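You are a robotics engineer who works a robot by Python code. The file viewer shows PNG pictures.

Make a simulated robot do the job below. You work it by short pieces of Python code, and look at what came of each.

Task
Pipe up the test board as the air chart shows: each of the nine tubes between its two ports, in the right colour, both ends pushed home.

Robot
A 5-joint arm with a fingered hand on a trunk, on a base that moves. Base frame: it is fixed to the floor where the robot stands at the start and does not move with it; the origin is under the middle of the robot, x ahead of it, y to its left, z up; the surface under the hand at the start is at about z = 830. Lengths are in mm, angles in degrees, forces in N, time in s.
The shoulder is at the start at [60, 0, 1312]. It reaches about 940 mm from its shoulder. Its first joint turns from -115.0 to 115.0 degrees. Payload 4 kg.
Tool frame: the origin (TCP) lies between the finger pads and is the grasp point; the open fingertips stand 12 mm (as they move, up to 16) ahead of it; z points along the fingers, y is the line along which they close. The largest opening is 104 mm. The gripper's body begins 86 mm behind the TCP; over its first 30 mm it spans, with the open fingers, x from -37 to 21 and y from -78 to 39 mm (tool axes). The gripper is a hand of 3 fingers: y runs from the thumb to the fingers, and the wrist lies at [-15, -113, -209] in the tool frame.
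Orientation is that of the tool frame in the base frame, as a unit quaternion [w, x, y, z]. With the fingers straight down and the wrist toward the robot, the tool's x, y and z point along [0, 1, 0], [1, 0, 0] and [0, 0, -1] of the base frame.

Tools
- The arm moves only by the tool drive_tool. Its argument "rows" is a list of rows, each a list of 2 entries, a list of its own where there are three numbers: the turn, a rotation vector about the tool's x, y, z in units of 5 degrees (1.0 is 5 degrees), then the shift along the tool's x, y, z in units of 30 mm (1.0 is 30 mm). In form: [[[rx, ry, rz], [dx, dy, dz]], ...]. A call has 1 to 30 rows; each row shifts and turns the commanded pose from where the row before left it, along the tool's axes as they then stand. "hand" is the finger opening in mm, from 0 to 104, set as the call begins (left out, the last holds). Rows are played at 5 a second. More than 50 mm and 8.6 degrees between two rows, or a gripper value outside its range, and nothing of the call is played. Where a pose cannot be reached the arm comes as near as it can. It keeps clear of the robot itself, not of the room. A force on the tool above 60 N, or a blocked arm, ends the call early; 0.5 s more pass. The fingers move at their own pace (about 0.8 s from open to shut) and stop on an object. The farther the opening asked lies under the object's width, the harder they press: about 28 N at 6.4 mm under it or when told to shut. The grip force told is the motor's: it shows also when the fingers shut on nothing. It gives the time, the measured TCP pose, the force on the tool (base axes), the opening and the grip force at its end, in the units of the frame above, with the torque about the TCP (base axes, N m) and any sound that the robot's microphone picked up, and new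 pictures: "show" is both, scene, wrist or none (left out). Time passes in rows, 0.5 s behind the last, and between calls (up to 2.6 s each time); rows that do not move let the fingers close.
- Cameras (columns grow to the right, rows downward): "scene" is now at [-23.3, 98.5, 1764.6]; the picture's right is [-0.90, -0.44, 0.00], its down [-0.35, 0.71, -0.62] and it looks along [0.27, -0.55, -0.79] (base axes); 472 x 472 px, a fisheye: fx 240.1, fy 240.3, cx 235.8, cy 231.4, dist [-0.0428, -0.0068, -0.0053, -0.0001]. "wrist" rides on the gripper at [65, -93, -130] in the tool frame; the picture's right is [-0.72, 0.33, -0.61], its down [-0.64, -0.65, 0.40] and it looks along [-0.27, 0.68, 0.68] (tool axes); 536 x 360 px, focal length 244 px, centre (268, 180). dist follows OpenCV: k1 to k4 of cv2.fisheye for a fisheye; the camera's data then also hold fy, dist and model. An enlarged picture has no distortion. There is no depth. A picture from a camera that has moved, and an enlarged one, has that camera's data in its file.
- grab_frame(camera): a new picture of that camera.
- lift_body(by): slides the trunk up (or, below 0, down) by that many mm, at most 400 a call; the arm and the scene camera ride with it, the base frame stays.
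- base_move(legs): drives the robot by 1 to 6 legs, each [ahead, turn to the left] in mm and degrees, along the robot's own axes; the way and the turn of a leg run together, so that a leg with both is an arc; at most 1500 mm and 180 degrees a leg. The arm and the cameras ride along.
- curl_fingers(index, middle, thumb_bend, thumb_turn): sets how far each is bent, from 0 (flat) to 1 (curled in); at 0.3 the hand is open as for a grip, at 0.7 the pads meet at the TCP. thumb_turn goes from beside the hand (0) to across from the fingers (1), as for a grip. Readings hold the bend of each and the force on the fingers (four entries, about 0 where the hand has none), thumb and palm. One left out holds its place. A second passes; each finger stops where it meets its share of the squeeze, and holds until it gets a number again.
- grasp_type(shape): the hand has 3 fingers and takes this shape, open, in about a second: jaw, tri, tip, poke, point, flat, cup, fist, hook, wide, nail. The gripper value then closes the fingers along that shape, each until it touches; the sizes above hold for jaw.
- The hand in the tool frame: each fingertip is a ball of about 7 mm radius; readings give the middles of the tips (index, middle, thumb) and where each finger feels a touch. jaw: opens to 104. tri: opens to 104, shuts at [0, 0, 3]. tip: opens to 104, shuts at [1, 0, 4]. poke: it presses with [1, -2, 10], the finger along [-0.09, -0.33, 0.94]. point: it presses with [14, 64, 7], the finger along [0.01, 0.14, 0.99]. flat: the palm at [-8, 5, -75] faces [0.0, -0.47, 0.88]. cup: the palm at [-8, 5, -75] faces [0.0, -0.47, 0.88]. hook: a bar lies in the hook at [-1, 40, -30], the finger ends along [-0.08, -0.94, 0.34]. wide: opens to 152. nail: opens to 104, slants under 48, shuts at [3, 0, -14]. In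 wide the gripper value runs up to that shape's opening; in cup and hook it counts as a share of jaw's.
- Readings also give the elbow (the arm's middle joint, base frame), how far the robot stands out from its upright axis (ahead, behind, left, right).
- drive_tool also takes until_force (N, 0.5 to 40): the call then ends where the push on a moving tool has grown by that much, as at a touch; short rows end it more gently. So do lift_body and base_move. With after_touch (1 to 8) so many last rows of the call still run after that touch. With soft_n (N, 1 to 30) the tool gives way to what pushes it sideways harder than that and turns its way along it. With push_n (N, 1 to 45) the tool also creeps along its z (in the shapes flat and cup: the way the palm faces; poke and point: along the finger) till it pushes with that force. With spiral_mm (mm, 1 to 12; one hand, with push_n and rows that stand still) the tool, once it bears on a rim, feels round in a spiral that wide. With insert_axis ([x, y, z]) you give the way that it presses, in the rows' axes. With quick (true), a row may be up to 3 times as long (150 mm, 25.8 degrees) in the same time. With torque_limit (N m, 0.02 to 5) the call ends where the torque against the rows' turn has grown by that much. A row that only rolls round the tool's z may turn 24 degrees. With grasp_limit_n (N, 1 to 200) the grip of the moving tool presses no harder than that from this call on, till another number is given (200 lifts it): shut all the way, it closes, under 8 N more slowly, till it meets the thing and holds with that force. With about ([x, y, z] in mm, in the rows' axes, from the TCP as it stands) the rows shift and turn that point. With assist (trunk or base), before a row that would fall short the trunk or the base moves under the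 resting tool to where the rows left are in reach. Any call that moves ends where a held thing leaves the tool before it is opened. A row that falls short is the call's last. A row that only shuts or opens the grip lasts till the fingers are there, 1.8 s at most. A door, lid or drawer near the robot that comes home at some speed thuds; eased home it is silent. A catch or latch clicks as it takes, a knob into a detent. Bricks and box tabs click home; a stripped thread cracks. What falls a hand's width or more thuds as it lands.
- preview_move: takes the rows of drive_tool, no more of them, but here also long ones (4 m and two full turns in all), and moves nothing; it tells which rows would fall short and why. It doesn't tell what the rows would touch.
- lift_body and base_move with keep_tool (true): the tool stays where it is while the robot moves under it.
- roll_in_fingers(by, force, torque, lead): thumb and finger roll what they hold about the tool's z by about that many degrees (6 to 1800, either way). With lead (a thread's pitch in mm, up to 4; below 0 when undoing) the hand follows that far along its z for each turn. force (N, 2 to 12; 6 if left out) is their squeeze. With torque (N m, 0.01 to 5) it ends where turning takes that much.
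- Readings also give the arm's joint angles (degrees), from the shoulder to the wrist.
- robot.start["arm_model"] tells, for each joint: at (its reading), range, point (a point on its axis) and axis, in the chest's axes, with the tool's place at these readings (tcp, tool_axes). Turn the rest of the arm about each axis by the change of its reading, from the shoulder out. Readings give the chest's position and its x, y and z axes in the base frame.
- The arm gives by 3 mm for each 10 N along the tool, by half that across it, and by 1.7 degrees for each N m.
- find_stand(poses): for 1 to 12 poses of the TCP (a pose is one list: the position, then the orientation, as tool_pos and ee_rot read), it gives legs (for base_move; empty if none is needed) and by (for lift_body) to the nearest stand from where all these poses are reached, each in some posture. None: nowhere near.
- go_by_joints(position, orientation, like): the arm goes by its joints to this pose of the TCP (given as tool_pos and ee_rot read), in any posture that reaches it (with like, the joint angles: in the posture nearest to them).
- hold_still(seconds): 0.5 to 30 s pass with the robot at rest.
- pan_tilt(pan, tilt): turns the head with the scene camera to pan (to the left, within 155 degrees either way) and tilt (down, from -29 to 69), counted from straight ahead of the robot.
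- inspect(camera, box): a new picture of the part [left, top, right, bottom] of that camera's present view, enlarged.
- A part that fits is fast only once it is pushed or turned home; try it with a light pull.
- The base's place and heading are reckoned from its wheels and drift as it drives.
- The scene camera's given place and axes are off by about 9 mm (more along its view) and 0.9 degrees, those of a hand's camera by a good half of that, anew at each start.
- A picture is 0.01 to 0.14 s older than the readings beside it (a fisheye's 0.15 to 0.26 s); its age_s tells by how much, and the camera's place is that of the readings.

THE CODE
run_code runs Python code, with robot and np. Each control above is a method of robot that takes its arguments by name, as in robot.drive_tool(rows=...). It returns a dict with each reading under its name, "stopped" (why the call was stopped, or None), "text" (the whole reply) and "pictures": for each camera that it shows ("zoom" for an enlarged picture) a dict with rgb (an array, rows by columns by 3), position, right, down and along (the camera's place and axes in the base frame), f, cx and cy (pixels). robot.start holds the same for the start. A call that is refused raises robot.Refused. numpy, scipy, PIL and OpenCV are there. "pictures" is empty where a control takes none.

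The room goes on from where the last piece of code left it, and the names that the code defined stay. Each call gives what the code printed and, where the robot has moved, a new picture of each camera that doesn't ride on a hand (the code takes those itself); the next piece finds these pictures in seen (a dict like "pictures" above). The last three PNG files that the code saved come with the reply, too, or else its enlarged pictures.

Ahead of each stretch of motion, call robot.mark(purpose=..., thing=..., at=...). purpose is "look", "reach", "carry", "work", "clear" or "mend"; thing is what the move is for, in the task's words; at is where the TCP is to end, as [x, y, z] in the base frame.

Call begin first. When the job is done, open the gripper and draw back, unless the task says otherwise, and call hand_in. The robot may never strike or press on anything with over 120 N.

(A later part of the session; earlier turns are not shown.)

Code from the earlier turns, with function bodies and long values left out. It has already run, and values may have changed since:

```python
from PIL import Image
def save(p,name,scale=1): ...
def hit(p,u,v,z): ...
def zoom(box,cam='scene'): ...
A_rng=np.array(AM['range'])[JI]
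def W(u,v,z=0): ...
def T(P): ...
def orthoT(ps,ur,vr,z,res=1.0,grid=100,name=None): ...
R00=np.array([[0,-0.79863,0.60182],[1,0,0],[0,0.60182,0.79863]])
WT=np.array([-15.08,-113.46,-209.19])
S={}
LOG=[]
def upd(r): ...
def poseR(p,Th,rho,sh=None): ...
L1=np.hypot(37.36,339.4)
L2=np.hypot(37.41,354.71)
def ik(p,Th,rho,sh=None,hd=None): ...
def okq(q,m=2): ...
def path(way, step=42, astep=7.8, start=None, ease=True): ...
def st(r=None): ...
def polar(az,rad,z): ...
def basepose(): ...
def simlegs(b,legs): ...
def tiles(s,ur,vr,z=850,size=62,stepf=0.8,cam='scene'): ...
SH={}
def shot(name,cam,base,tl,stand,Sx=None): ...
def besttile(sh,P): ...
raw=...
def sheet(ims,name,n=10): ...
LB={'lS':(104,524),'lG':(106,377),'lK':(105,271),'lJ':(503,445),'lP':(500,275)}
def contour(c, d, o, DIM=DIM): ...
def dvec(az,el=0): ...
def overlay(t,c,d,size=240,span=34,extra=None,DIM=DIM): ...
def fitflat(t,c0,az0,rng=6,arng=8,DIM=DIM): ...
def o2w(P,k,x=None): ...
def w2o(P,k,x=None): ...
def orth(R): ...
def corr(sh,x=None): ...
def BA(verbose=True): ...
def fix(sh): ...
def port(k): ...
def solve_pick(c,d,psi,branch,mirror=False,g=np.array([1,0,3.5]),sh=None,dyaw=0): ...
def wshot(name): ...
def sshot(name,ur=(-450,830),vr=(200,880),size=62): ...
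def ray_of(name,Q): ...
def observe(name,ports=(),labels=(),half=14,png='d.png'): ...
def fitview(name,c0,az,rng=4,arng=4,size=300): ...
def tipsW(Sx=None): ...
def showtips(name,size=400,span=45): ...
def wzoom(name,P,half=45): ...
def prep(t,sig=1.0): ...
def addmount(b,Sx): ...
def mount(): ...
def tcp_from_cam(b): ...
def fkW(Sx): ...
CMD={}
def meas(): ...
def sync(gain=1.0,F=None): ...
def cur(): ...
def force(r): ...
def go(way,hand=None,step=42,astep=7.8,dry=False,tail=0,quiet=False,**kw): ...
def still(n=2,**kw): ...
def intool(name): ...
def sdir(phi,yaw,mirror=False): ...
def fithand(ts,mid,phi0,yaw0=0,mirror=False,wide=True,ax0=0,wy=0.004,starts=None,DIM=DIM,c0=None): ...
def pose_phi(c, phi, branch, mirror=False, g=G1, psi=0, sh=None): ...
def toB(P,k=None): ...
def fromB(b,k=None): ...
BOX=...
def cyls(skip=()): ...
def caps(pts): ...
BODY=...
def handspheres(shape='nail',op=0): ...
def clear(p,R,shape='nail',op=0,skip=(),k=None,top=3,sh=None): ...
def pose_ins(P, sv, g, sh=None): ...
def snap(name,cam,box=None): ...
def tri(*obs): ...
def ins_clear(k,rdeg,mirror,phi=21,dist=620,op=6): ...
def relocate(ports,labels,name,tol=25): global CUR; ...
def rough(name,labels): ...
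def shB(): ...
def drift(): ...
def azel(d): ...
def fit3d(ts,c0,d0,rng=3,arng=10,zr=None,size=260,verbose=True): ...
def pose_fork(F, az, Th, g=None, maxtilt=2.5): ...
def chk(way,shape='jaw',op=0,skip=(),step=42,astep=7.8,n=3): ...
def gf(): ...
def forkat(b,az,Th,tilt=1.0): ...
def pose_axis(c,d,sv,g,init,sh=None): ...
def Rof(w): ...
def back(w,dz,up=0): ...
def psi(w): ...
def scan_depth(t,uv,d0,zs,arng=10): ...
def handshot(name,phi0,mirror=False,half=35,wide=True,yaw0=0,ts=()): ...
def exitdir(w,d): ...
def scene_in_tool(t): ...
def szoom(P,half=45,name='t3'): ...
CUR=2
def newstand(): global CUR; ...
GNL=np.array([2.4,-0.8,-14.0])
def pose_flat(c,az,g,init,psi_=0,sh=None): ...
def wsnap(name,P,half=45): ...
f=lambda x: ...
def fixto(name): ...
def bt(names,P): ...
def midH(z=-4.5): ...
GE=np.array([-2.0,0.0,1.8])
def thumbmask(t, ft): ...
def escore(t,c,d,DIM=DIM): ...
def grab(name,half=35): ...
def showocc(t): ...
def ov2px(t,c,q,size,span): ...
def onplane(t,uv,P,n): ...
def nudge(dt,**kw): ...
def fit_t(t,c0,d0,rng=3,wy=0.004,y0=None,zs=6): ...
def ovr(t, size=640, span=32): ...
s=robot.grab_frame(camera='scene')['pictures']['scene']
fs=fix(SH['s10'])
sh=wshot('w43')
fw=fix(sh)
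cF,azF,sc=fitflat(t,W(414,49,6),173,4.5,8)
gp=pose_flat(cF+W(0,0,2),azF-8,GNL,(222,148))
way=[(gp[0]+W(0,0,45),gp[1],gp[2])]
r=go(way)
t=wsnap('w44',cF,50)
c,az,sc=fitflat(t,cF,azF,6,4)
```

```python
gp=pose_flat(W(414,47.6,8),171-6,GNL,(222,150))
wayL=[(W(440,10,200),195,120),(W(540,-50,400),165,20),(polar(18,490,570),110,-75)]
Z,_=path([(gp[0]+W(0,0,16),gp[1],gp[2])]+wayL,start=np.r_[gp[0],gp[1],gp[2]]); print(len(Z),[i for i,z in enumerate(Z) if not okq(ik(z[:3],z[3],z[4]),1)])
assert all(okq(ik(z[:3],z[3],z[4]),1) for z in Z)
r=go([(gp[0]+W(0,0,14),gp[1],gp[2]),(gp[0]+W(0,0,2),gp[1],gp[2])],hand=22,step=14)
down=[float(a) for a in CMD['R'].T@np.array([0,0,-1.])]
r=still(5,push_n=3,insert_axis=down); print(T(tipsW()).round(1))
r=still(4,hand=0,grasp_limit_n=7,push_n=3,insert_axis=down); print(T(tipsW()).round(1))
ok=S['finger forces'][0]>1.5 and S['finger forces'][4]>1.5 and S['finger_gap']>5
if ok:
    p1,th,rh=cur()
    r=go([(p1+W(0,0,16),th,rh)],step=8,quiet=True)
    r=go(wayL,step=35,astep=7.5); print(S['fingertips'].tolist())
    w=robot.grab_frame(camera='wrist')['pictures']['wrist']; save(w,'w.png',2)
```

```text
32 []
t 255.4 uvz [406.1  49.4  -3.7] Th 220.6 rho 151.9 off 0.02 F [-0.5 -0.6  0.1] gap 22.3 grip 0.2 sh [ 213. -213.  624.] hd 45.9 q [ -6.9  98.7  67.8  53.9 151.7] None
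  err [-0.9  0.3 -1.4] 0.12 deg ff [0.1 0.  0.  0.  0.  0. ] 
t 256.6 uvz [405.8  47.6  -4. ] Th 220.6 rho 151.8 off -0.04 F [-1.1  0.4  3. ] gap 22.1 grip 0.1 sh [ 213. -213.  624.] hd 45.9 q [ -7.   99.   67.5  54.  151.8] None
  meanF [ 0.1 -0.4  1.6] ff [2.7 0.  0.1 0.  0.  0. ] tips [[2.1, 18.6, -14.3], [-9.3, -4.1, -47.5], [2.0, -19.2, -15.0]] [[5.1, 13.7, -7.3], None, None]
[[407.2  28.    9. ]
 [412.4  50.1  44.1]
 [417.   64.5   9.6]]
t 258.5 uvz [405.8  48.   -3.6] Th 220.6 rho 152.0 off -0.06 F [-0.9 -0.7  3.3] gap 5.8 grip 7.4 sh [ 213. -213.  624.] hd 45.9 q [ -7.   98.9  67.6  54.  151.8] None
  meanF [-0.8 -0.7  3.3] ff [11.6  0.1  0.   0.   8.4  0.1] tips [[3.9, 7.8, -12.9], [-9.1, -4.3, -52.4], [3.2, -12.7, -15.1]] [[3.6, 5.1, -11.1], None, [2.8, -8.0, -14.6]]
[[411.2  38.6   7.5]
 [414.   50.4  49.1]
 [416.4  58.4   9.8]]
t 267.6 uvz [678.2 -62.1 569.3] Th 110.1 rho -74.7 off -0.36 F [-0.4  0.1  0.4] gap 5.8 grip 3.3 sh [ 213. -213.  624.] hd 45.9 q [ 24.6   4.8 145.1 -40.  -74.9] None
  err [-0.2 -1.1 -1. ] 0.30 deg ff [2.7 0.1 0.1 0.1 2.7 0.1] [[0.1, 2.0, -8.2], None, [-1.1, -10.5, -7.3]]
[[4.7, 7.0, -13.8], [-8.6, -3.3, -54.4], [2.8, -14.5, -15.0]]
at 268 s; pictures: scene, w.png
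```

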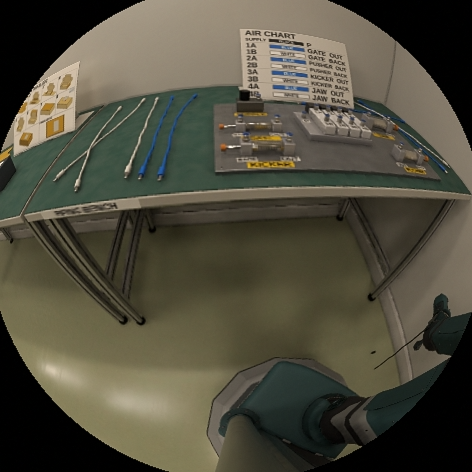

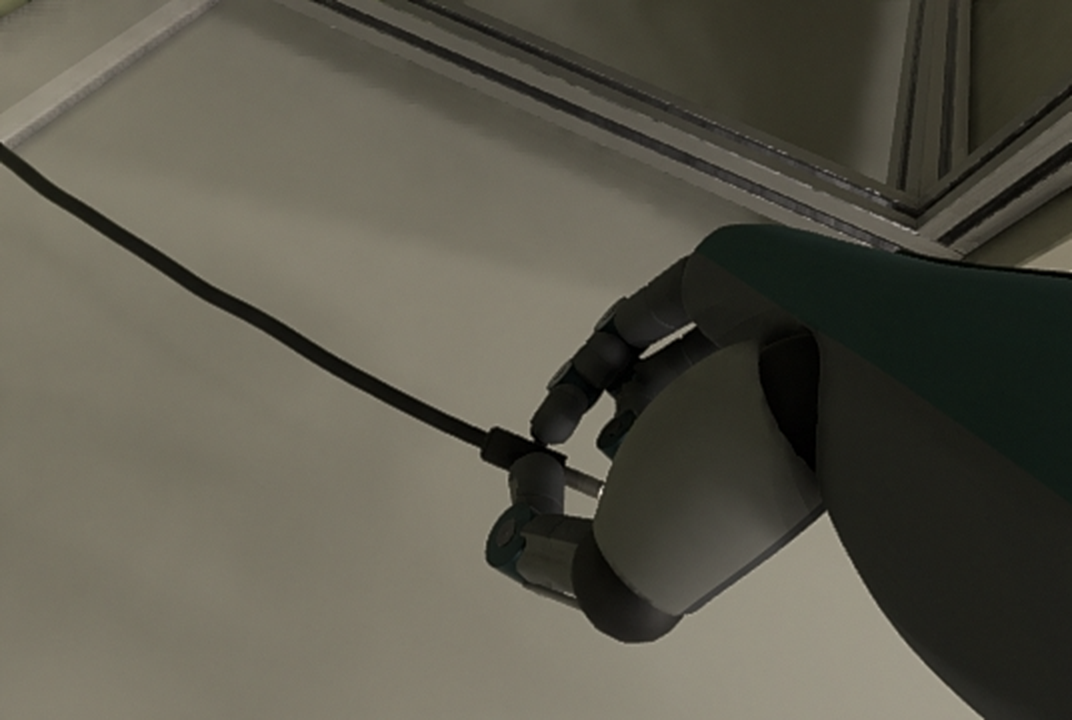

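```python
import inspect as _i
for L in LOG[-22:]:
    print(L['clock'],T(L['p']).round(0),'gap',L['finger_gap'],'grip',L['grip_force'],'tips',L['fingertips'][[0,2]].tolist(),'ff',L['finger forces'].tolist())
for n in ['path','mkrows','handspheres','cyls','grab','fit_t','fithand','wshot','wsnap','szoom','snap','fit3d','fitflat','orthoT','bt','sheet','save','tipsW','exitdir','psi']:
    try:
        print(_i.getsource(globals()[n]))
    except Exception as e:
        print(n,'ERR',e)
```

```text
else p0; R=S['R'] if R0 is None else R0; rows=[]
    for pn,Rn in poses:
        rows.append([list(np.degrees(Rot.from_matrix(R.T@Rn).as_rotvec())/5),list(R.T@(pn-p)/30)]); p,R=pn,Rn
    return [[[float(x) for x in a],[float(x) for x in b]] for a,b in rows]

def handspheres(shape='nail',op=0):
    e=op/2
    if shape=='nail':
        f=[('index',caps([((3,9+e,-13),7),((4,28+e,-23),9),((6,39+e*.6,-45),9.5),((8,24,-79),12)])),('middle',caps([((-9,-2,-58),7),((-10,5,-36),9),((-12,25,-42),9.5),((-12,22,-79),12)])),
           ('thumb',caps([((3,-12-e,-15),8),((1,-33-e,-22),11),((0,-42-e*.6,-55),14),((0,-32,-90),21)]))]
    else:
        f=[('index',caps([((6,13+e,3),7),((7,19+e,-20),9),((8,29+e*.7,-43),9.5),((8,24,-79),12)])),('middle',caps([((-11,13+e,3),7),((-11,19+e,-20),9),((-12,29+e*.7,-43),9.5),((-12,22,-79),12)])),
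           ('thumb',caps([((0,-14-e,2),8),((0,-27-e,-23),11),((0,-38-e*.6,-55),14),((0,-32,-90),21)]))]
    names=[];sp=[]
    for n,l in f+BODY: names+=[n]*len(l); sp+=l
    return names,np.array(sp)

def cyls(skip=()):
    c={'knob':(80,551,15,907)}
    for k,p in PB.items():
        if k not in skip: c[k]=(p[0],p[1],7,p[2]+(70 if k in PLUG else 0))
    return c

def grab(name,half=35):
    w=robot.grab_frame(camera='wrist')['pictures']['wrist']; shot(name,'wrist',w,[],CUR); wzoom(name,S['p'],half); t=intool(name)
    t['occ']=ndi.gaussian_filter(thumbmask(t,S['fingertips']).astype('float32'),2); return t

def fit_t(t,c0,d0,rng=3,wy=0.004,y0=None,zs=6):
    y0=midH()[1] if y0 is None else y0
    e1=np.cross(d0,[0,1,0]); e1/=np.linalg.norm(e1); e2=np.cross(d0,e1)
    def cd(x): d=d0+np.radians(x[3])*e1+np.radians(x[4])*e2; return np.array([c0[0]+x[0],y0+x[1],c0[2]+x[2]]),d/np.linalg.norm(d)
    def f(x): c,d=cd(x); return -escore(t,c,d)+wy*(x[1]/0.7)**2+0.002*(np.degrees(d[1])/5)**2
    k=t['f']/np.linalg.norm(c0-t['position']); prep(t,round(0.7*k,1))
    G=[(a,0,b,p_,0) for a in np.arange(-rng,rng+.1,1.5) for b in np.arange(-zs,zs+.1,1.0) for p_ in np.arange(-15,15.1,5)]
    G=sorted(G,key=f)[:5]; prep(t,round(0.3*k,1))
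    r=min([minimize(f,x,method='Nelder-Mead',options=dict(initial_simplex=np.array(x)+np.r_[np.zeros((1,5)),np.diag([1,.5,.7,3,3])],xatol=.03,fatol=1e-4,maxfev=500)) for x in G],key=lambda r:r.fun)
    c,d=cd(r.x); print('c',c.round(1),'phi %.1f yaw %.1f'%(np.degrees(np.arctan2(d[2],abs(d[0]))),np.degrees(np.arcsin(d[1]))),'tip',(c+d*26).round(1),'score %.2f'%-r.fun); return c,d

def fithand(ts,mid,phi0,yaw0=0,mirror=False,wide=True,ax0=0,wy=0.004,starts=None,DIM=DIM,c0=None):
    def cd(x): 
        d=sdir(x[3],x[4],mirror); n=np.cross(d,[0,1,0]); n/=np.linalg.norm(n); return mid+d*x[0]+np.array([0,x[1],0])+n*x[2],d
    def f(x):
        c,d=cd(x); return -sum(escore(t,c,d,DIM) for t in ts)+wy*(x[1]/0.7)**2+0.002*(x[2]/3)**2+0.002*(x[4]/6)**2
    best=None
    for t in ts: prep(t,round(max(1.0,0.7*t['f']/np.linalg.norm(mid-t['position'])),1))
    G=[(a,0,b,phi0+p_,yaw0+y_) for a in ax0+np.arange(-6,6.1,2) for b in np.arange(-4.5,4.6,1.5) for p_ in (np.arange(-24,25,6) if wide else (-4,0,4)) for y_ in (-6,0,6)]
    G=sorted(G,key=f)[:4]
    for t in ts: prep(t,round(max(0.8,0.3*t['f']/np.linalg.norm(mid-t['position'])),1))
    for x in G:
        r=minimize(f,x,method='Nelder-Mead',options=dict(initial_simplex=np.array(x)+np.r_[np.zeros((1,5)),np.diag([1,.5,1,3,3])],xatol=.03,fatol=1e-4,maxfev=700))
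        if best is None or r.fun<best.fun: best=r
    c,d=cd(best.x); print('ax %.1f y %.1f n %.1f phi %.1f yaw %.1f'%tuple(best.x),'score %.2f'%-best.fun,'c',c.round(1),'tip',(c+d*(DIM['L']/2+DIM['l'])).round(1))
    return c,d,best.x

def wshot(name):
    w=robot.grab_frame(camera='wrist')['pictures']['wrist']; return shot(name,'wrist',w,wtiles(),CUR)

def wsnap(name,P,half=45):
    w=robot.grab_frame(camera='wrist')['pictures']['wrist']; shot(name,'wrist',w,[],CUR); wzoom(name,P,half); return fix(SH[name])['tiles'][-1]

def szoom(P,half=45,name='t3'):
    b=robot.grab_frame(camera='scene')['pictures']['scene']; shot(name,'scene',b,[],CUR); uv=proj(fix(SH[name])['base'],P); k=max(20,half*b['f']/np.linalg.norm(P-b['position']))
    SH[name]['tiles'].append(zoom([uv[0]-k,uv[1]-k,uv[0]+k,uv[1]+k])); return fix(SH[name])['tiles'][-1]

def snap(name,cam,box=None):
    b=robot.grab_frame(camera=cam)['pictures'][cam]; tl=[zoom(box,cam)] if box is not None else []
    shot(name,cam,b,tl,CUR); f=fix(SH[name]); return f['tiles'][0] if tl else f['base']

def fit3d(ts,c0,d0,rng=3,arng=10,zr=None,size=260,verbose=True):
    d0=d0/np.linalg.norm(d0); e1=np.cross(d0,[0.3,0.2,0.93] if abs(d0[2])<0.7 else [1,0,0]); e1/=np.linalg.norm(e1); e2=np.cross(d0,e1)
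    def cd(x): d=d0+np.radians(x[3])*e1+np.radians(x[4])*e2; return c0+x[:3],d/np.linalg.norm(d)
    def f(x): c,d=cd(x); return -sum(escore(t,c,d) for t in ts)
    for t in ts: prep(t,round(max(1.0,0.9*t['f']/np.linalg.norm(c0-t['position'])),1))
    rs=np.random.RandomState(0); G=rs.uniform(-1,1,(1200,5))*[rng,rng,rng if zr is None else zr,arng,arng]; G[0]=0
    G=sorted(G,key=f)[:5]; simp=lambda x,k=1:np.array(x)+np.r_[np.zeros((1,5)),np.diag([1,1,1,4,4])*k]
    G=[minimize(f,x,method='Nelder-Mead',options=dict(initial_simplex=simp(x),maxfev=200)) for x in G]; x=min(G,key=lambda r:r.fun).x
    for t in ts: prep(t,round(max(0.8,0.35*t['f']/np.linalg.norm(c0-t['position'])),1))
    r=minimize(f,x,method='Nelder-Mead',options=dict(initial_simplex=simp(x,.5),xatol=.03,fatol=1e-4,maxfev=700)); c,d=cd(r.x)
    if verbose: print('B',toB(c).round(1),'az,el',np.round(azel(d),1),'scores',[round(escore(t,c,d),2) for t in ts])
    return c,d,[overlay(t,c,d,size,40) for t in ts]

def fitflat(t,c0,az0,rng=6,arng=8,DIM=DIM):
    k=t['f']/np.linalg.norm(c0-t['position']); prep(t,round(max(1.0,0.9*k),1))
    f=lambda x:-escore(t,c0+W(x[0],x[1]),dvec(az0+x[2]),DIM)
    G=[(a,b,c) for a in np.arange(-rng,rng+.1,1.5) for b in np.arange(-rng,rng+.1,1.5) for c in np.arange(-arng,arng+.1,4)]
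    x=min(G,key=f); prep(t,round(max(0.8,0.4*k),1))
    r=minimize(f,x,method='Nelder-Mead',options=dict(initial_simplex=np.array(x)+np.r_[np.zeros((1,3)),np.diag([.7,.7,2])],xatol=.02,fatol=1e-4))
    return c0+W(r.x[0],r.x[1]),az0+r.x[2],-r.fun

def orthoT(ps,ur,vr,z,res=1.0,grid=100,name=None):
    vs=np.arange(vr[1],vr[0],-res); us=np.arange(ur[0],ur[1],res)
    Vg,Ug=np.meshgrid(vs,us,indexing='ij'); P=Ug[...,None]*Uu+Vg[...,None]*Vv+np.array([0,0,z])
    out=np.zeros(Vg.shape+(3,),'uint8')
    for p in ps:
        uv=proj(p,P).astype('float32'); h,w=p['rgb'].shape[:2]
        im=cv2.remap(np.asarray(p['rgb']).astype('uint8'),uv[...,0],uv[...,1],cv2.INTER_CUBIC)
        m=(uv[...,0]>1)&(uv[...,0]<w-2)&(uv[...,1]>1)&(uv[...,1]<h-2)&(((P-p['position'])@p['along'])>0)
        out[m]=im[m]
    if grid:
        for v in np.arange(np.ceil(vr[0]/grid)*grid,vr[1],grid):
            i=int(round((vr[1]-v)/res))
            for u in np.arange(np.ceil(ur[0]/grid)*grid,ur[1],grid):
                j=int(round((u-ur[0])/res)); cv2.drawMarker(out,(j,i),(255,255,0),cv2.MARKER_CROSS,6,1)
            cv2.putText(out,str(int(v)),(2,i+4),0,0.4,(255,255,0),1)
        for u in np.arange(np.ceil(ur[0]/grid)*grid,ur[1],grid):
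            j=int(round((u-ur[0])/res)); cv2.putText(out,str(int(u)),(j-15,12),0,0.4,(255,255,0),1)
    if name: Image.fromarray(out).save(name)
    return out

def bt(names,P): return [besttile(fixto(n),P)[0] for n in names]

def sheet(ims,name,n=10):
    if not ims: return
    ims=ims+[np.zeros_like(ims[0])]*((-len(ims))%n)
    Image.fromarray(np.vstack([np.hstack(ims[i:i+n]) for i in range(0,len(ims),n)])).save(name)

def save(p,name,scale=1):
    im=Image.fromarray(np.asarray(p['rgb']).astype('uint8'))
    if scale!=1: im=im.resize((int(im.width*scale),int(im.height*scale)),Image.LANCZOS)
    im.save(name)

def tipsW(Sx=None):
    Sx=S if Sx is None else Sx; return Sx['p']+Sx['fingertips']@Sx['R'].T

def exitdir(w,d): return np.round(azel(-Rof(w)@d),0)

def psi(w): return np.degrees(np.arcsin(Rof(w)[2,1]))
at 268 s; pictures: none, as the robot has not moved
```

```python
for L in LOG[-22:]:
    print(L['clock'],T(L['p']).round(0),'gap',L['finger_gap'],'grip',L['grip_force'],'tips',L['fingertips'][[0,2]].tolist(),'ff',L['finger forces'].tolist())
```

```text
214.1 [-58. 101. 724.] gap 14.1 grip 0.0 tips [[6.3, 14.6, 4.2], [-0.2, -15.2, 2.7]] ff [0.0, 0.0, 0.0, 0.1, 0.1, 0.1]
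217.0 [-58. 101. 724.] gap 13.9 grip 0.0 tips [[6.3, 14.6, 4.2], [-0.2, -15.2, 2.7]] ff [0.1, 0.1, 0.0, 0.0, 0.0, 0.0]
217.9 [-58. 101. 724.] gap 13.9 grip 0.0 tips [[6.3, 14.6, 4.2], [-0.2, -15.2, 2.7]] ff [0.0, 0.0, 0.0, 0.0, 0.0, 0.0]
218.5 [-58. 101. 724.] gap 13.9 grip 0.0 tips [[6.3, 14.6, 4.2], [-0.2, -15.2, 2.7]] ff [0.0, 0.1, 0.0, 0.0, 0.1, 0.1]
219.0 [-58. 101. 724.] gap 13.9 grip 0.1 tips [[6.3, 14.6, 4.2], [-0.2, -15.2, 2.7]] ff [0.0, 0.1, 0.1, 0.0, 0.0, 0.0]
220.6 [-56. 105. 720.] gap 13.9 grip 0.1 tips [[6.3, 14.6, 4.2], [-0.2, -15.2, 2.7]] ff [0.1, 0.0, 0.0, 0.0, 0.1, 0.1]
221.4 [-55. 107. 719.] gap 13.9 grip 0.0 tips [[6.3, 14.6, 4.2], [-0.2, -15.2, 2.7]] ff [0.1, 0.1, 0.0, 0.0, 0.1, 0.0]
222.7 [-55. 107. 719.] gap 8.4 grip 8.2 tips [[6.7, 12.5, 2.8], [0.2, -10.1, 3.2]] ff [4.8, 2.8, 0.1, 0.1, 7.7, 0.1]
226.7 [-55. 107. 719.] gap 7.5 grip 8.4 tips [[6.0, 10.8, 3.7], [0.6, -11.0, 2.2]] ff [4.7, 2.9, 0.0, 0.0, 7.5, 0.0]
231.9 [ 194.  152. 1220.] gap 7.6 grip 6.0 tips [[5.8, 9.6, 4.5], [0.6, -11.0, 2.2]] ff [3.8, 2.7, 0.1, 0.0, 6.4, 0.0]
235.0 [ 272.  260. 1033.] gap 0.1 grip 4.6 tips [[5.5, 6.5, 3.9], [-0.1, -6.9, 2.6]] ff [0.1, 0.0, 0.0, 0.1, 0.1, 0.0]
236.5 [ 271.  262. 1032.] gap 93.2 grip 0.1 tips [[0.3, 56.3, 3.5], [0.3, -54.1, 2.3]] ff [0.0, 0.0, 0.1, 0.0, 0.0, 0.1]
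242.6 [440.  40. 720.] gap 24.6 grip 0.1 tips [[2.1, 20.3, -13.8], [2.0, -20.2, -15.0]] ff [0.1, 0.0, 0.0, 0.0, 0.0, 0.0]
248.2 [440.  40. 321.] gap 24.6 grip 0.1 tips [[2.1, 20.3, -13.8], [2.0, -20.2, -15.0]] ff [0.0, 0.0, 0.1, 0.0, 0.0, 0.0]
251.7 [440.  41.  91.] gap 24.6 grip 0.0 tips [[2.1, 20.3, -13.8], [2.0, -20.2, -15.0]] ff [0.0, 0.0, 0.0, 0.1, 0.0, 0.0]
253.5 [407.  48.  41.] gap 24.6 grip 0.1 tips [[2.1, 20.3, -13.8], [2.0, -20.2, -15.0]] ff [0.0, 0.0, 0.0, 0.1, 0.1, 0.0]
255.4 [406.  49.  -4.] gap 22.3 grip 0.2 tips [[2.1, 17.6, -12.5], [2.0, -19.2, -15.0]] ff [0.1, 0.0, 0.0, 0.0, 0.0, 0.0]
256.6 [406.  48.  -4.] gap 22.1 grip 0.1 tips [[2.1, 18.6, -14.3], [2.0, -19.2, -15.0]] ff [2.7, 0.0, 0.1, 0.0, 0.0, 0.0]
258.5 [406.  48.  -4.] gap 5.8 grip 7.4 tips [[3.9, 7.8, -12.9], [3.2, -12.7, -15.1]] ff [11.6, 0.1, 0.0, 0.0, 8.4, 0.1]
259.8 [405.  49.  11.] gap 6.9 grip 2.5 tips [[3.9, 7.8, -12.9], [2.8, -14.5, -15.0]] ff [3.6, 0.0, 0.0, 0.0, 3.6, 0.0]
263.7 [533. -48. 388.] gap 6.1 grip 4.2 tips [[4.1, 7.0, -13.3], [2.8, -14.5, -15.0]] ff [3.4, 0.2, 0.0, 0.0, 3.6, 0.0]
267.6 [678. -62. 569.] gap 5.8 grip 3.3 tips [[4.7, 7.0, -13.8], [2.8, -14.5, -15.0]] ff [2.7, 0.1, 0.1, 0.1, 2.7, 0.1]
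at 268 s; pictures: none, as the robot has not moved
```

```python
sh0=S['sh'].copy(); p0=CMD['p'].copy()
S['sh']=sh0+[0,0,400]; CMD['p']=p0+[0,0,400]; Sp=S['p'].copy(); S['p']=Sp+[0,0,400]
print(cur(), toB(CMD['p']))
def azof(b): d=T(fromB(b)-S['sh']); return np.degrees(np.arctan2(d[1],d[0])),np.hypot(d[0],d[1])
print(azof(toB(CMD['p'])),azof([-52,170,960]),azof([-52,575,885]))
way=[(polar(50,440,965),120,-79),(polar(90,385,965),135,-80) if 0 else (polar(85,400,965),131,-80),(fromB([-10,165,960]),122,-80),(fromB([-52,260,950]),120,-80),(fromB([-52,420,915]),118,-80),(fromB([-52,575,885]),114,-80)]
chk(way,'nail',0)
Z,ps=path(way,start=np.r_[cur()[0],cur()[1],cur()[2]])
for z,(p,R) in zip(Z,ps): print(toB(p).round(0),z[3:].round(0),ik(z[:3],z[3],z[4]).round(0),np.round(azel(R[:,2]),0),'psi %.0f'%np.degrees(np.arcsin(R[2,1])),'x el %.0f'%np.degrees(np.arcsin(R[2,0])))
S['sh']=sh0; CMD['p']=p0; S['p']=Sp
print(A_rng)
```

```text
(array([-336.16213724, -593.23409881,  969.50088086]), np.float64(110.0030964808065), np.float64(-74.90259527708744)) [675.21677926 -56.76209649 969.50088086]
(np.float64(17.944090293076762), np.float64(489.81294178000724)) (np.float64(123.60394087854539), np.float64(465.97486302083917)) (np.float64(107.63250351684202), np.float64(832.156291697196))
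30 rows; least [(8.4, 'cam-gate', 29), (17.3, 'cam-gate', 28), (32.4, 'cam-kicker', 27)] IK bad [1, 2, 3, 4, 5, 6, 7, 8, 9, 10, 11, 12, 13, 14, 15, 16, 17, 18] q end [-64.  59.  65. -10. -80.]
[664. -39. 969.] [111. -75.] [ 22.   4. 146. -39. -75.] [-16. -25.] psi -1 x el -65
[639.  -6. 968.] [112. -76.] [ 17.   2. 147. -37. -76.] [-12. -26.] psi -3 x el -64
[612.  26. 967.] [114. -77.] [ 12.   0. 148. -34. -77.] [ -7. -26.] psi -4 x el -63
[583.  55. 966.] [115. -78.] [  7.  -1. 148. -32. -78.] [ -2. -27.] psi -6 x el -62
[551.  83. 966.] [117. -78.] [  2.  -3. 149. -29. -78.] [  2. -28.] psi -7 x el -61
[518. 108. 965.] [118. -79.] [ -4.  -4. 149. -26. -79.] [  7. -29.] psi -9 x el -60
[483. 130. 965.] [120. -79.] [ -9.  -5. 149. -23. -79.] [ 12. -30.] psi -10 x el -58
[446. 148. 965.] [123. -79.] [-15.  -7. 149. -19. -79.] [ 17. -32.] psi -11 x el -56
[406. 161. 965.] [125. -80.] [-20.  -9. 149. -15. -80.] [ 21. -33.] psi -13 x el -54
[365. 171. 965.] [127. -80.] [-26. -10. 149. -11. -80.] [ 26. -35.] psi -14 x el -52
[324. 177. 965.] [129. -80.] [-32. -12. 149.  -8. -80.] [ 31. -36.] psi -16 x el -50
[283. 182. 965.] [130. -80.] [-38. -12. 149.  -6. -80.] [ 36. -37.] psi -17 x el -49
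[241. 185. 965.] [131. -80.] [-44. -13. 149.  -5. -80.] [ 42. -37.] psi -17 x el -48
[200. 182. 965.] [131. -80.] [-50. -14. 150.  -5. -80.] [ 48. -37.] psi -17 x el -48
[159. 175. 965.] [130. -80.] [-56. -14. 151.  -7. -80.] [ 54. -36.] psi -16 x el -49
[118. 166. 964.] [128. -80.] [-62. -15. 152.  -9. -80.] [ 61. -35.] psi -15 x el -51
[ 78. 157. 963.] [127. -80.] [-68. -14. 153. -12. -80.] [ 68. -34.] psi -14 x el -52
[ 36. 151. 962.] [125. -80.] [-73. -12. 152. -16. -80.] [ 74. -33.] psi -13 x el -54
[ -4. 158. 961.] [122. -80.] [-78.  -7. 150. -21. -80.] [ 80. -31.] psi -12 x el -56
[-23. 194. 958.] [121. -80.] [-77.   1. 144. -23. -80.] [ 80. -30.] psi -11 x el -57
[-40. 232. 954.] [120. -80.] [-76.   7. 137. -24. -80.] [ 79. -30.] psi -11 x el -58
[-56. 270. 948.] [120. -80.] [-75.  14. 130. -23. -80.] [ 79. -29.] psi -10 x el -59
[-61. 310. 940.] [119. -80.] [-74.  20. 123. -23. -80.] [ 77. -29.] psi -10 x el -59
[-58. 351. 931.] [119. -80.] [-72.  25. 116. -22. -80.] [ 75. -29.] psi -10 x el -60
[-54. 391. 921.] [118. -80.] [-70.  31. 109. -21. -80.] [ 73. -28.] psi -9 x el -60
[-52. 432. 913.] [118. -80.] [-68.  36. 101. -19. -80.] [ 72. -28.] psi -9 x el -61
[-52. 473. 904.] [117. -80.] [-67.  42.  92. -17. -80.] [ 71. -27.] psi -9 x el -61
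[-52. 514. 896.] [116. -80.] [-66.  48.  83. -15. -80.] [ 70. -26.] psi -8 x el -62
[-52. 555. 889.] [115. -80.] [-64.  55.  71. -12. -80.] [ 69. -25.] psi -7 x el -64
[-52. 575. 885.] [114. -80.] [-64.  59.  65. -10. -80.] [ 69. -25.] psi -7 x el -64
[[-112.  112.]
 [ -18.  155.]
 [   2.  147.]
 [-115.  115.]
 [-172.  172.]]
at 268 s; pictures: none, as the robot has not moved
```

```python
sh0=S['sh'].copy(); p0=CMD['p'].copy()
S['sh']=sh0+[0,0,400]; CMD['p']=p0+[0,0,400]; Sp=S['p'].copy(); S['p']=Sp+[0,0,400]
def mkway(): return [(polar(50,470,955),120,-79),(polar(88,408,945),136,-80),(fromB([-20,180,950]),126,-80),(fromB([-55,270,950]),121,-80),(fromB([-56,420,920]),118,-80),(fromB([-58,575,892]),115,-80)]
way=mkway()
chk(way,'nail',0)
Z,ps=path(way,start=np.r_[cur()[0],cur()[1],cur()[2]])
for z,(p,R) in zip(Z,ps): print(toB(p).round(0),z[3:].round(0),ik(z[:3],z[3],z[4]).round(0),clear(p,R,'nail',0,top=1))
S['sh']=sh0; CMD['p']=p0; S['p']=Sp
```

```text
31 rows; least [(19.5, 'cam-gate', 30), (26.0, 'cam-gate', 29), (39.5, 'cam-kicker', 28)] IK bad [15, 16, 17, 18] q end [-64.  59.  64.  -7. -80.]
[666. -39. 968.] [111. -75.] [ 22.   4. 145. -39. -75.] [('index-wallR', 162.1)]
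[646.  -3. 966.] [112. -76.] [ 17.   4. 146. -38. -76.] [('index-wallR', 183.1)]
[624.  31. 964.] [113. -77.] [ 12.   3. 146. -36. -77.] [('index-table', 186.9)]
[599.  63. 962.] [114. -77.] [  7.   3. 146. -34. -77.] [('index-table', 166.6)]
[572.  93. 960.] [116. -78.] [  2.   2. 146. -32. -78.] [('index-table', 149.6)]
[543. 121. 957.] [118. -79.] [ -3.   2. 145. -29. -79.] [('index-table', 134.5)]
[512. 147. 955.] [120. -79.] [ -7.   1. 144. -26. -79.] [('index-table', 123.7)]
[477. 168. 953.] [122. -79.] [-12.   0. 144. -22. -79.] [('index-table', 117.4)]
[438. 180. 951.] [125. -79.] [-17.  -1. 144. -18. -79.] [('index-table', 114.2)]
[398. 186. 949.] [128. -80.] [-23.  -3. 145. -13. -80.] [('index-board', 111.9)]
[357. 190. 948.] [131. -80.] [-28.  -5. 145.  -9. -80.] [('index-board', 110.2)]
[317. 192. 946.] [133. -80.] [-33.  -6. 145.  -6. -80.] [('index-table', 109.1)]
[276. 193. 946.] [135. -80.] [-39.  -7. 145.  -3. -80.] [('index-table', 108.3)]
[235. 193. 945.] [136. -80.] [-44.  -8. 145.  -2. -80.] [('index-table', 108.1)]
[195. 193. 945.] [136. -80.] [-50.  -8. 146.  -2. -80.] [('index-table', 108.8)]
[154. 187. 946.] [135. -80.] [-56.  -8. 146.  -3. -80.] [('index-table', 111.2)]
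[114. 179. 947.] [134. -80.] [-62.  -9. 147.  -5. -80.] [('index-table', 115.1)]
[ 74. 171. 948.] [132. -80.] [-67.  -8. 148.  -7. -80.] [('index-table', 120.0)]
[ 34. 165. 949.] [130. -80.] [-73.  -7. 147. -10. -80.] [('index-table', 124.2)]
[ -6. 168. 950.] [128. -80.] [-77.  -4. 145. -14. -80.] [('index-table', 124.3)]
[-29. 200. 950.] [125. -80.] [-77.   3. 140. -19. -80.] [('index-table', 115.3)]
[-44. 238. 950.] [122. -80.] [-76.   9. 134. -21. -80.] [('index-table', 112.3)]
[-57. 276. 950.] [121. -80.] [-75.  14. 128. -21. -80.] [('thumb-kicker', 99.7)]
[-62. 316. 945.] [120. -80.] [-74.  20. 121. -21. -80.] [('thumb-kicker', 89.1)]
[-60. 356. 935.] [119. -80.] [-72.  25. 115. -21. -80.] [('thumb-kicker', 80.9)]
[-57. 395. 925.] [118. -80.] [-70.  31. 108. -20. -80.] [('thumb-gate', 74.2)]
[-56. 435. 917.] [118. -80.] [-68.  36. 100. -19. -80.] [('cam-kicker', 56.3)]
[-57. 475. 910.] [117. -80.] [-67.  42.  91. -16. -80.] [('cam-kicker', 41.5)]
[-57. 515. 903.] [116. -80.] [-66.  48.  82. -14. -80.] [('cam-kicker', 39.5)]
[-58. 555. 895.] [115. -80.] [-65.  55.  70. -10. -80.] [('cam-gate', 26.0)]
[-58. 575. 892.] [115. -80.] [-64.  59.  64.  -7. -80.] [('cam-gate', 19.5)]
at 268 s; pictures: none, as the robot has not moved
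```

```python
robot.mark(purpose='mend',thing='black tube',at=[float(x) for x in fromB([-58,575,892])])
r=upd(robot.lift_body(by=400)); sync(); st(r); print(S['finger forces'])
if S['finger_gap']>3 and not r['stopped']:
    way=[(polar(50,472,955),121,-79),(polar(88,410,945),139,-80),(fromB([-20,185,950]),130,-80),(fromB([-55,270,950]),123,-80),(fromB([-56,420,920]),118,-80),(fromB([-58,575,892]),115,-80)]
    r=go(way,step=44)
    b=robot.grab_frame(camera='scene')['pictures']['scene']; save(b,'a.png',2)
```

```text
t 273.9 uvz [678.5 -62.5 967.7] Th 110.1 rho -74.8 off -0.09 F [0.3 0.1 0.3] gap 5.9 grip 2.9 sh [ 212. -213. 1026.] hd 45.9 q [ 24.6   5.  145.2 -40.2 -74.9] None
[2.2 0.1 0.  0.1 2.2 0. ]
t 278.2 uvz [116.  182.5 943.5] Th 137.2 rho -80.4 off -0.16 F [0.  0.6 0.1] gap 0.0 grip 7.9 sh [ 212. -213. 1026.] hd 45.9 q [-62.4  -7.3 145.   -0.7 -80.6] stopped in row 18: the held thing left the tool; the commanded pose is now the measured one
  err [ 160.7 -397.4   51.6] 22.15 deg ff [0.  0.  0.1 0.  0.  0.1]
at 279 s; pictures: scene, a.png
```

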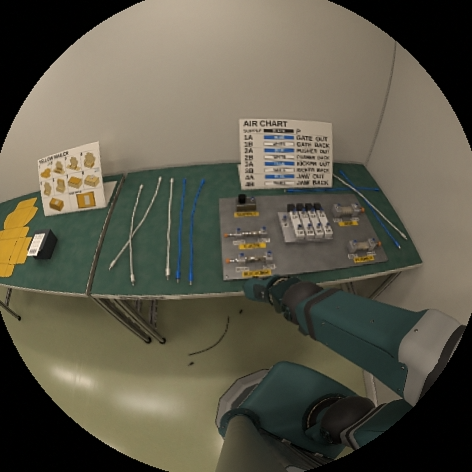

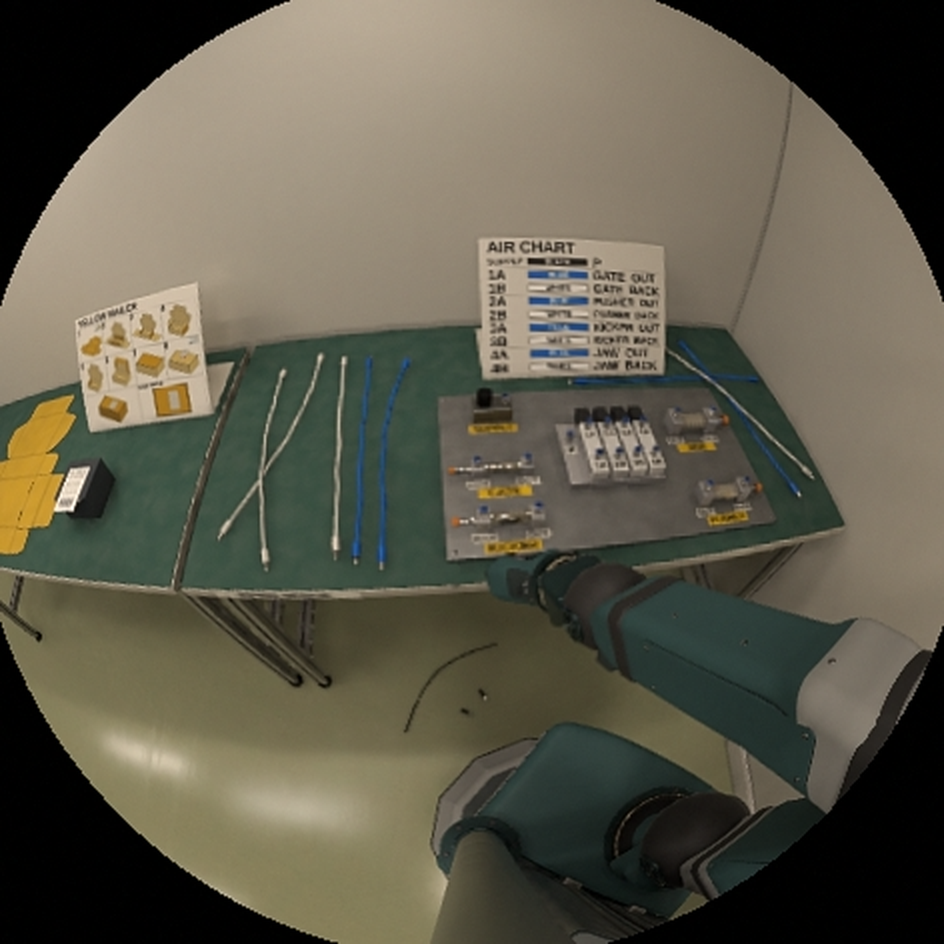

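```python
b=robot.grab_frame(camera='scene')['pictures']['scene']
z=zoom([170,290,290,410],'scene'); save(z,'a.png',1.5); print(z['rgb'].shape)
```

```text
(472, 472, 3)
at 280 s; pictures: a.png
```

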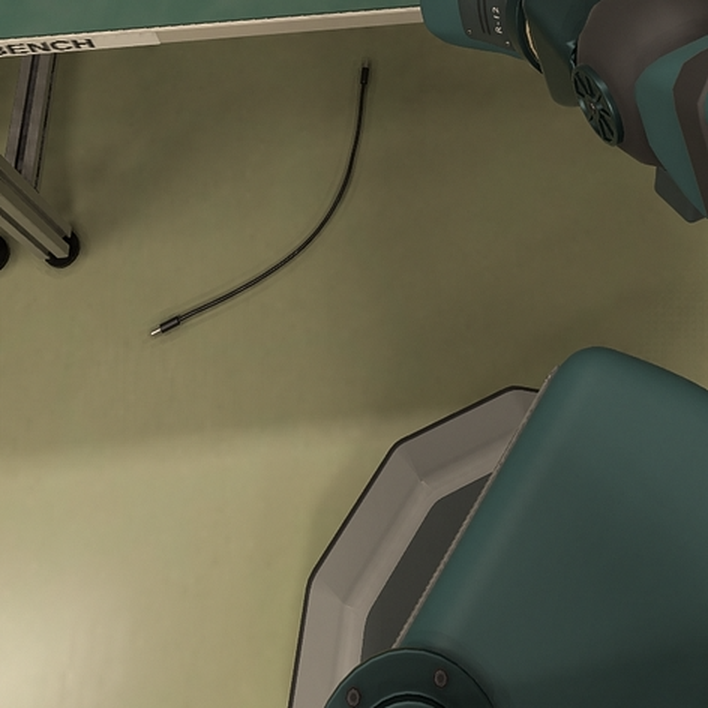

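```python
print('GNL',GNL,'GE',GE,'L',L1,L2,'WT',WT,'R00',R00.round(3),'BODY',[(n,len(l)) for n,l in BODY]); print(BOX)
t=snap('f3','scene',[170,290,290,410]); save(t,'a.png',1.5)
for uv in [(170/1.5,325/1.5),(152/1.5,333/1.5),(365/1.5,75/1.5),(215/1.5,303/1.5),(300/1.5,253/1.5)]:
    P=hit(t,uv,6); print(uv,toB(P).round(1))
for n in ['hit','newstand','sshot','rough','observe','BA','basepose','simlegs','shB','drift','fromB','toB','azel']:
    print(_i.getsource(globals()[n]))
```

```text
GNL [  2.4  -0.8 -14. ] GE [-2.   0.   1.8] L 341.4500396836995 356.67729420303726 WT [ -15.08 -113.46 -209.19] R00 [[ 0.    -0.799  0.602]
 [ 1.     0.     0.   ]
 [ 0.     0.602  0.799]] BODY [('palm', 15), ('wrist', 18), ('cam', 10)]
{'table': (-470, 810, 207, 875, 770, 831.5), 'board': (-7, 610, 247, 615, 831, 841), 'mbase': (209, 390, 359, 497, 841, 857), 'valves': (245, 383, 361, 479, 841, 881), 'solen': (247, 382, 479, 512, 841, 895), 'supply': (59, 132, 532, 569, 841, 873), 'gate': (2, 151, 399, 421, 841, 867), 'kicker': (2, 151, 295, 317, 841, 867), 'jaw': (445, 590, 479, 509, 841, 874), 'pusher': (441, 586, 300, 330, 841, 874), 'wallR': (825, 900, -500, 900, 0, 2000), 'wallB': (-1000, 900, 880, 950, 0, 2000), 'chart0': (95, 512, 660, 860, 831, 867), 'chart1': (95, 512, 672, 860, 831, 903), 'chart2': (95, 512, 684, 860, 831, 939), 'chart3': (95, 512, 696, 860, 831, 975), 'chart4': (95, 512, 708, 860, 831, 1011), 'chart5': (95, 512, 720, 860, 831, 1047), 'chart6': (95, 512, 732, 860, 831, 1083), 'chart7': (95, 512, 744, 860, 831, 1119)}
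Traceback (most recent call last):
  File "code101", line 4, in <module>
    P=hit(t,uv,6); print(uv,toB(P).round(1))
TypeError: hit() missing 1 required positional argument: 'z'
at 280 s; pictures: a.png
```

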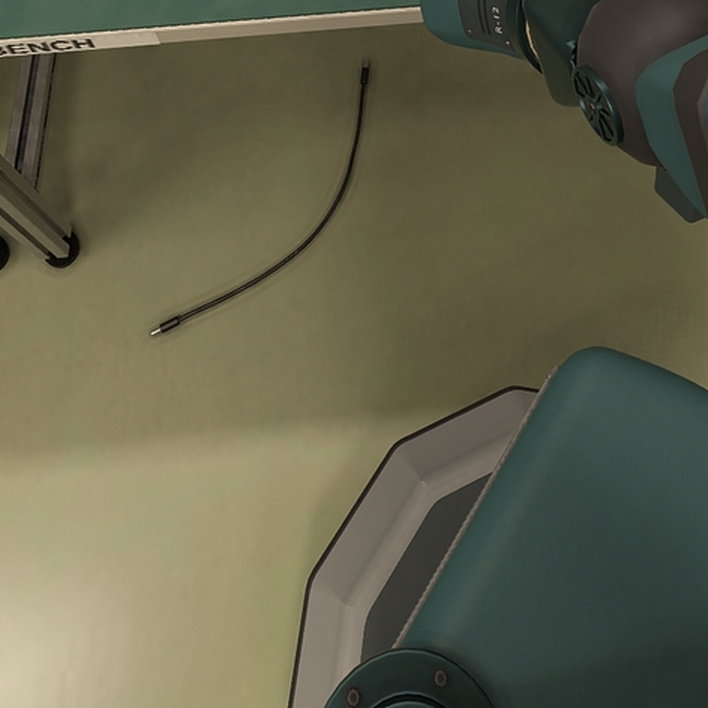

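```python
for uv in [(170/1.5,325/1.5),(152/1.5,333/1.5),(365/1.5,75/1.5),(215/1.5,303/1.5),(300/1.5,253/1.5)]:
    P=hit(t,uv[0],uv[1],6); print(np.round(uv),toB(P).round(1))
print(BODY)
```

```text
[113. 217.] [-276.9  157.9    6. ]
[101. 222.] [-300.9  150.4    6. ]
[243.  50.] [ 16.1 485.9   6. ]
[143. 202.] [-215.9  179.4    6. ]
[200. 169.] [-95.9 232.8   6. ]
(verbose=True)
[('palm', [array([  8.,  24., -79.,  14.]), array([  6.  ,  20.5 , -86.75,  15.75]), array([  4. ,  17. , -94.5,  17.5]), array([   2.  ,   13.5 , -102.25,   19.25]), array([   0.,   10., -110.,   21.]), array([-12.,  24., -79.,  14.]), array([-13.        ,  19.33333333, -87.66666667,  16.33333333]), array([-14.        ,  14.66666667, -96.33333333,  18.66666667]), array([ -15.,   10., -105.,   21.]), array([  -8.,  -10., -100.,   27.]), array([  -8.8,  -17. , -102.4,   27.2]), array([  -9.6,  -24. , -104.8,   27.4]), array([ -10.4,  -31. , -107.2,   27.6]), array([ -11.2,  -38. , -109.6,   27.8]), array([ -12.,  -45., -112.,   28.])]), ('wrist', [array([ -15.,  -45., -120.,   32.]), array([ -15.        ,  -49.33333333, -125.5       ,   33.        ]), array([ -15.        ,  -53.66666667, -131.        ,   34.        ]), array([ -15. ,  -58. , -136.5,   35. ]), array([ -15.        ,  -62.33333333, -142.        ,   36.        ]), array([ -15.        ,  -66.66666667, -147.5       ,   37.        ]), array([ -15.,  -71., -153.,   38.]), array([ -15.,  -71., -153.,   38.]), array([ -15. ,  -75.2, -158.6,   38.9]), array([ -15. ,  -79.4, -164.2,   39.8]), array([ -15. ,  -83.6, -169.8,   40.7]), array([ -15. ,  -87.8, -175.4,   41.6]), array([ -15. ,  -92. , -181. ,   42.5]), array([ -15. ,  -96.2, -186.6,   43.4]), array([ -15. , -100.4, -192.2,   44.3]), array([ -15. , -104.6, -197.8,   45.2]), array([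 -15. , -108.8, -203.4,   46.1]), array([ -15., -113., -209.,   47.])]), ('cam', [array([  66.,  -96., -135.,   19.]), array([  59.5 ,  -94.5 , -138.75,   16.75]), array([  53. ,  -93. , -142.5,   14.5]), array([  46.5 ,  -91.5 , -146.25,   12.25]), array([  40.,  -90., -150.,   10.]), array([  40.,  -90., -150.,   10.]), array([  32.5 ,  -88.75, -153.75,   10.  ]), array([  25. ,  -87.5, -157.5,   10. ]), array([  17.5 ,  -86.25, -161.25,   10.  ]), array([  10.,  -85., -165.,   10.])])]
at 280 s; pictures: none, as the robot has not moved
```

```python
c,az,sc=fitflat(t,fromB([-277,158,6]),198); print(toB(c).round(1),az,sc,'drift',drift()); cF=c; azF=az
print('base',basepose(),'shB',shB())
for shb in [(210,-213),(120,-306),(54,-297),(0,-320),(-60,-310)]:
    sh=fromB([shb[0],shb[1],700])
    w=pose_flat(c+[0,0,2],az,GNL,(142,0),sh=sh); R=poseR(*w,sh)[0]; d=R.T@dvec(az)
    out=[]
    for zs in (780,750,720,690,660,630):
        sh[2]=zs; q=ik(*w,sh=sh,hd=S['hd']); out.append((zs,None if q is None else q.round(0).tolist()))
    print(shb,'Th,rho',np.round(w[1:],1),'d',d.round(2),'phi %.1f'%np.degrees(np.arcsin(d[2])),[o for o in out if o[1]][:2])
```

```text
[-276.9  158.6    6. ] 200.4469887758235 0.8437373336180461 drift 0.8239983741495476
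base [ 171.39411993 -251.77532773   45.9       ] shB [ 210.51703496 -213.7961753  1025.62998   ]
(210, -213) Th,rho [136.8  36.7] d [ 0.91 -0.    0.41] phi 24.2 [(690, [-93.0, 124.0, 27.0, -14.0, 37.0]), (660, [-93.0, 113.0, 45.0, -21.0, 37.0])]
(120, -306) Th,rho [141.1  21.2] d [ 0.97 -0.    0.23] phi 13.1 [(690, [-81.0, 123.0, 25.0, -7.0, 21.0]), (660, [-81.0, 112.0, 43.0, -14.0, 21.0])]
(54, -297) Th,rho [142.   15.4] d [ 0.99 -0.    0.16] phi 9.4 [(720, [-77.0, 122.0, 35.0, -15.0, 15.0]), (690, [-77.0, 113.0, 50.0, -20.0, 15.0])]
(0, -320) Th,rho [142.7   8.2] d [1.   0.   0.09] phi 5.0 [(720, [-71.0, 120.0, 40.0, -17.0, 8.0]), (690, [-71.0, 111.0, 52.0, -21.0, 8.0])]
(-60, -310) Th,rho [143.    1.9] d [ 1.   -0.    0.02] phi 1.1 [(750, [-66.0, 124.0, 39.0, -20.0, 2.0]), (720, [-66.0, 115.0, 53.0, -25.0, 2.0])]
at 280 s; pictures: none, as the robot has not moved
```

```python
legs=[[-20,-28],[-220,12]]; print(simlegs(basepose(),legs))
robot.mark(purpose='mend',thing='black tube',at=[float(x) for x in cF+[0,0,2]])
sync(); r=go([(fromB([60,150,935]),143,-45)],hand=22)
r=upd(robot.base_move(legs=legs)); st(r); newstand()
sshot('s5'); rough('s5',list(LB)); observe('s5',list(raw),list(LB),half=8,png=None); BA(); print(shB(),drift(),basepose())
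save(r['pictures']['scene'],'a.png',1.5)
```

```text
[ -46.18531266 -351.20757286   29.9       ]
t 281.6 uvz [ 66.9 156.5 935. ] Th 143.1 rho -45.2 off 0.18 F [ 0.5 -0.2 -0.2] gap 21.3 grip 0.0 sh [ 213. -212. 1026.] hd 45.9 q [-67.8  -5.7 140.4   8.5 -45.1] None
  err [ 0.2  2.1 -0.3] 0.18 deg ff [0.  0.  0.2 0.  0.1 0. ] 
t 285.0 uvz [-28.4  71.3 935.1] Th 143.2 rho -44.7 off -0.17 F [-0.3 -0.8 -0.1] gap 21.3 grip 0.1 sh [   3. -320. 1025.] hd 29.0 q [-67.8  -5.8 140.4   8.5 -44.7] None
rough [-5.48  5.76  0.72] res 0.7
s5 {'SUPPLY': [-0.0, -0.8], 'P': [-0.2, -0.0], '1A': [-0.1, -0.0], '2A': [-0.2, 0.1], '3A': [-0.3, 0.1], '4A': [-0.6, -0.7], '1B': [-0.1, 0.3], '2B': [-0.2, 0.2], '3B': [-0.4, -0.3], '4B': [-0.5, -0.5], 'GB': [-0.8, -1.6], 'GO': [-1.2, -1.7], 'KB': [0.4, 0.3], 'KO': [0.4, 0.3], 'JO': [1.8, 1.6], 'JB': [2.4, 1.9], 'PO': [-1.3, -0.4], 'PB': [-1.6, -0.6], 'lS': [0.2, -0.5], 'lG': [0.3, 0.2], 'lK': [0.3, 0.3], 'lJ': [-0.6, -0.2], 'lP': [-0.3, 0.2]}
scene [-11.51  -2.84 -13.49  -0.18  -0.22  -0.39] [0.75 0.76 1.   0.04 0.05 0.06]
wrist [-1.31  0.71  9.23  0.09 -0.17 -0.34] [0.55 0.44 0.4  0.07 0.07 0.06]
{'valve': np.float64(900.7), 'lcyl': np.float64(886.0), 'rcyl': np.float64(893.5), 'board': np.float64(841.3), 'slv': np.float64(837.4), 'P': np.float64(876.8), 'SUPPLY': np.float64(892.4)} [0.6 0.6 0.5 0.5 0.8 0.5 0.5]
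{1: [13.86, -15.69, 1.01], 2: [3.72, -14.97, 1.51], 3: [-4.73, -9.0, 2.52], 4: [6.9, -16.25, 1.82], 5: [-7.34, -10.36, 2.56]}
{'s2': (0.43, 1.36), 's1': (0.18, 0.45), 'w2': (0.24, 0.73), 'w0': (0.23, 0.34), 'w3': (0.25, 0.41), 'w4': (0.28, 0.47), 's3': (0.22, 0.37), 'w21': (0.25, 0.41), 's7': (0.18, 0.44), 's9': (0.18, 0.47), 's5': (0.57, 1.64)}
[-6.37581080e-01 -3.32759106e+02  1.02528204e+03] 1.5505925032915433 [ -49.32151138 -354.17527937   29.        ]
at 285 s; pictures: scene, a.png
```

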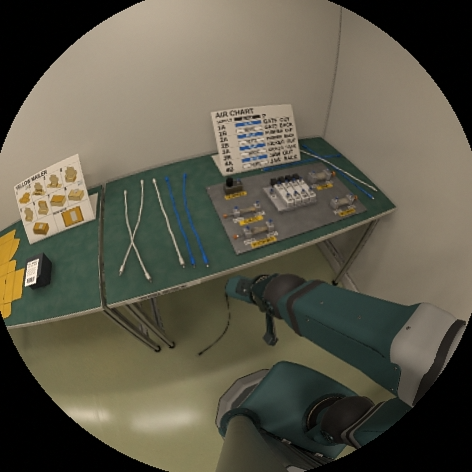

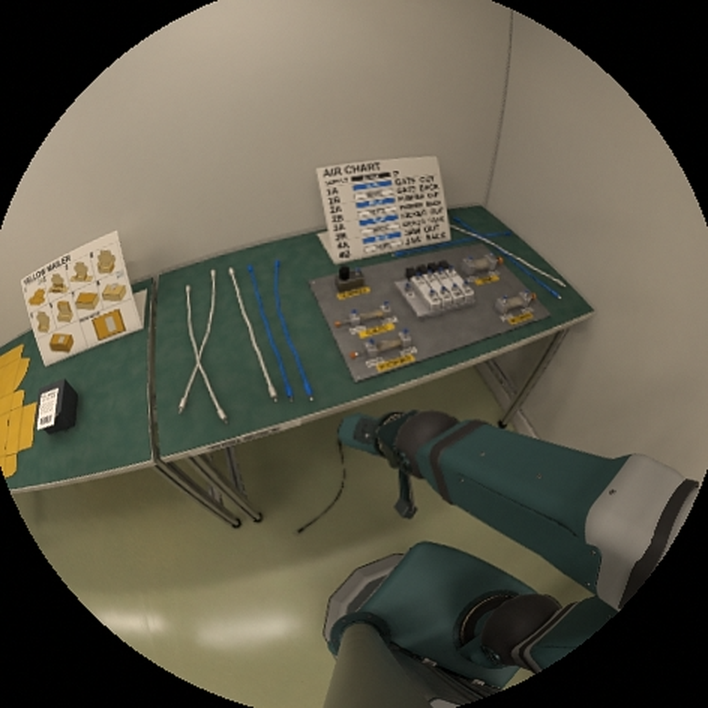

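```python
t=szoom(fromB([-277,158.6,6]),90,'f4'); c,az,sc=fitflat(t,fromB([-277,158.6,6]),200,rng=12); print(toB(c).round(1),az,sc); cF,azF=c,az
shl=S['sh']-[0,0,315]
w=pose_flat(cF+[0,0,2],azF,GNL,(142,0),sh=shl); print(w[1:],ik(*w,sh=shl))
w1=(w[0]+W(10,-20,70+315),w[1],w[2])
way=[(fromB([-130,85,760]),143,-25),(fromB([-235,105,530]),143,0),w1]
chk(way,'nail',22)
r=go(way)
r=upd(robot.lift_body(by=-315)); sync(); st(r)
t=wsnap('f5',cF,45); c,az,sc=fitflat(t,cF,azF,rng=9); print(toB(c).round(1),az,sc)
Image.fromarray(overlay(t,c,dvec(az),400,40)).save('a.png'); save(fix(SH['f5'])['base'],'b.png',1.5)
```

```text
[-276.9  156.4    6. ] 197.76181027936946 0.6489387180580762
(np.float64(142.58464943313734), np.float64(9.911217130796357)) [-86.66281714 118.03388783  40.87943587 -16.32867427   9.91121713]
16 rows; least [(81.6, 'index-table', 5), (81.7, 'index-table', 6), (83.1, 'palm-table', 7)] IK bad [] q end [-87. 100.  71. -28.  10.]
t 288.7 uvz [-251.9  155.3  378.1] Th 143.0 rho 10.2 off 0.12 F [ 0.2 -0.1  0.5] gap 21.3 grip 0.1 sh [   3. -320. 1025.] hd 29.1 q [-87.  100.1  70.4 -27.5  10.2] None
  err [-2.6 -1.7 -0.7] 0.47 deg ff [0.  0.  0.  0.  0.1 0. ] 
t 293.3 uvz [-250.   155.3   65. ] Th 142.8 rho 10.0 off 0.06 F [-0.3  0.1 -0.4] gap 21.3 grip 0.0 sh [   3. -321.  713.] hd 29.1 q [-87.  100.3  70.3 -27.7  10.1] None
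[-277.4  157.5    6. ] 198.74295943378885 0.6837927491933589
at 293 s; pictures: scene, a.png, b.png
```

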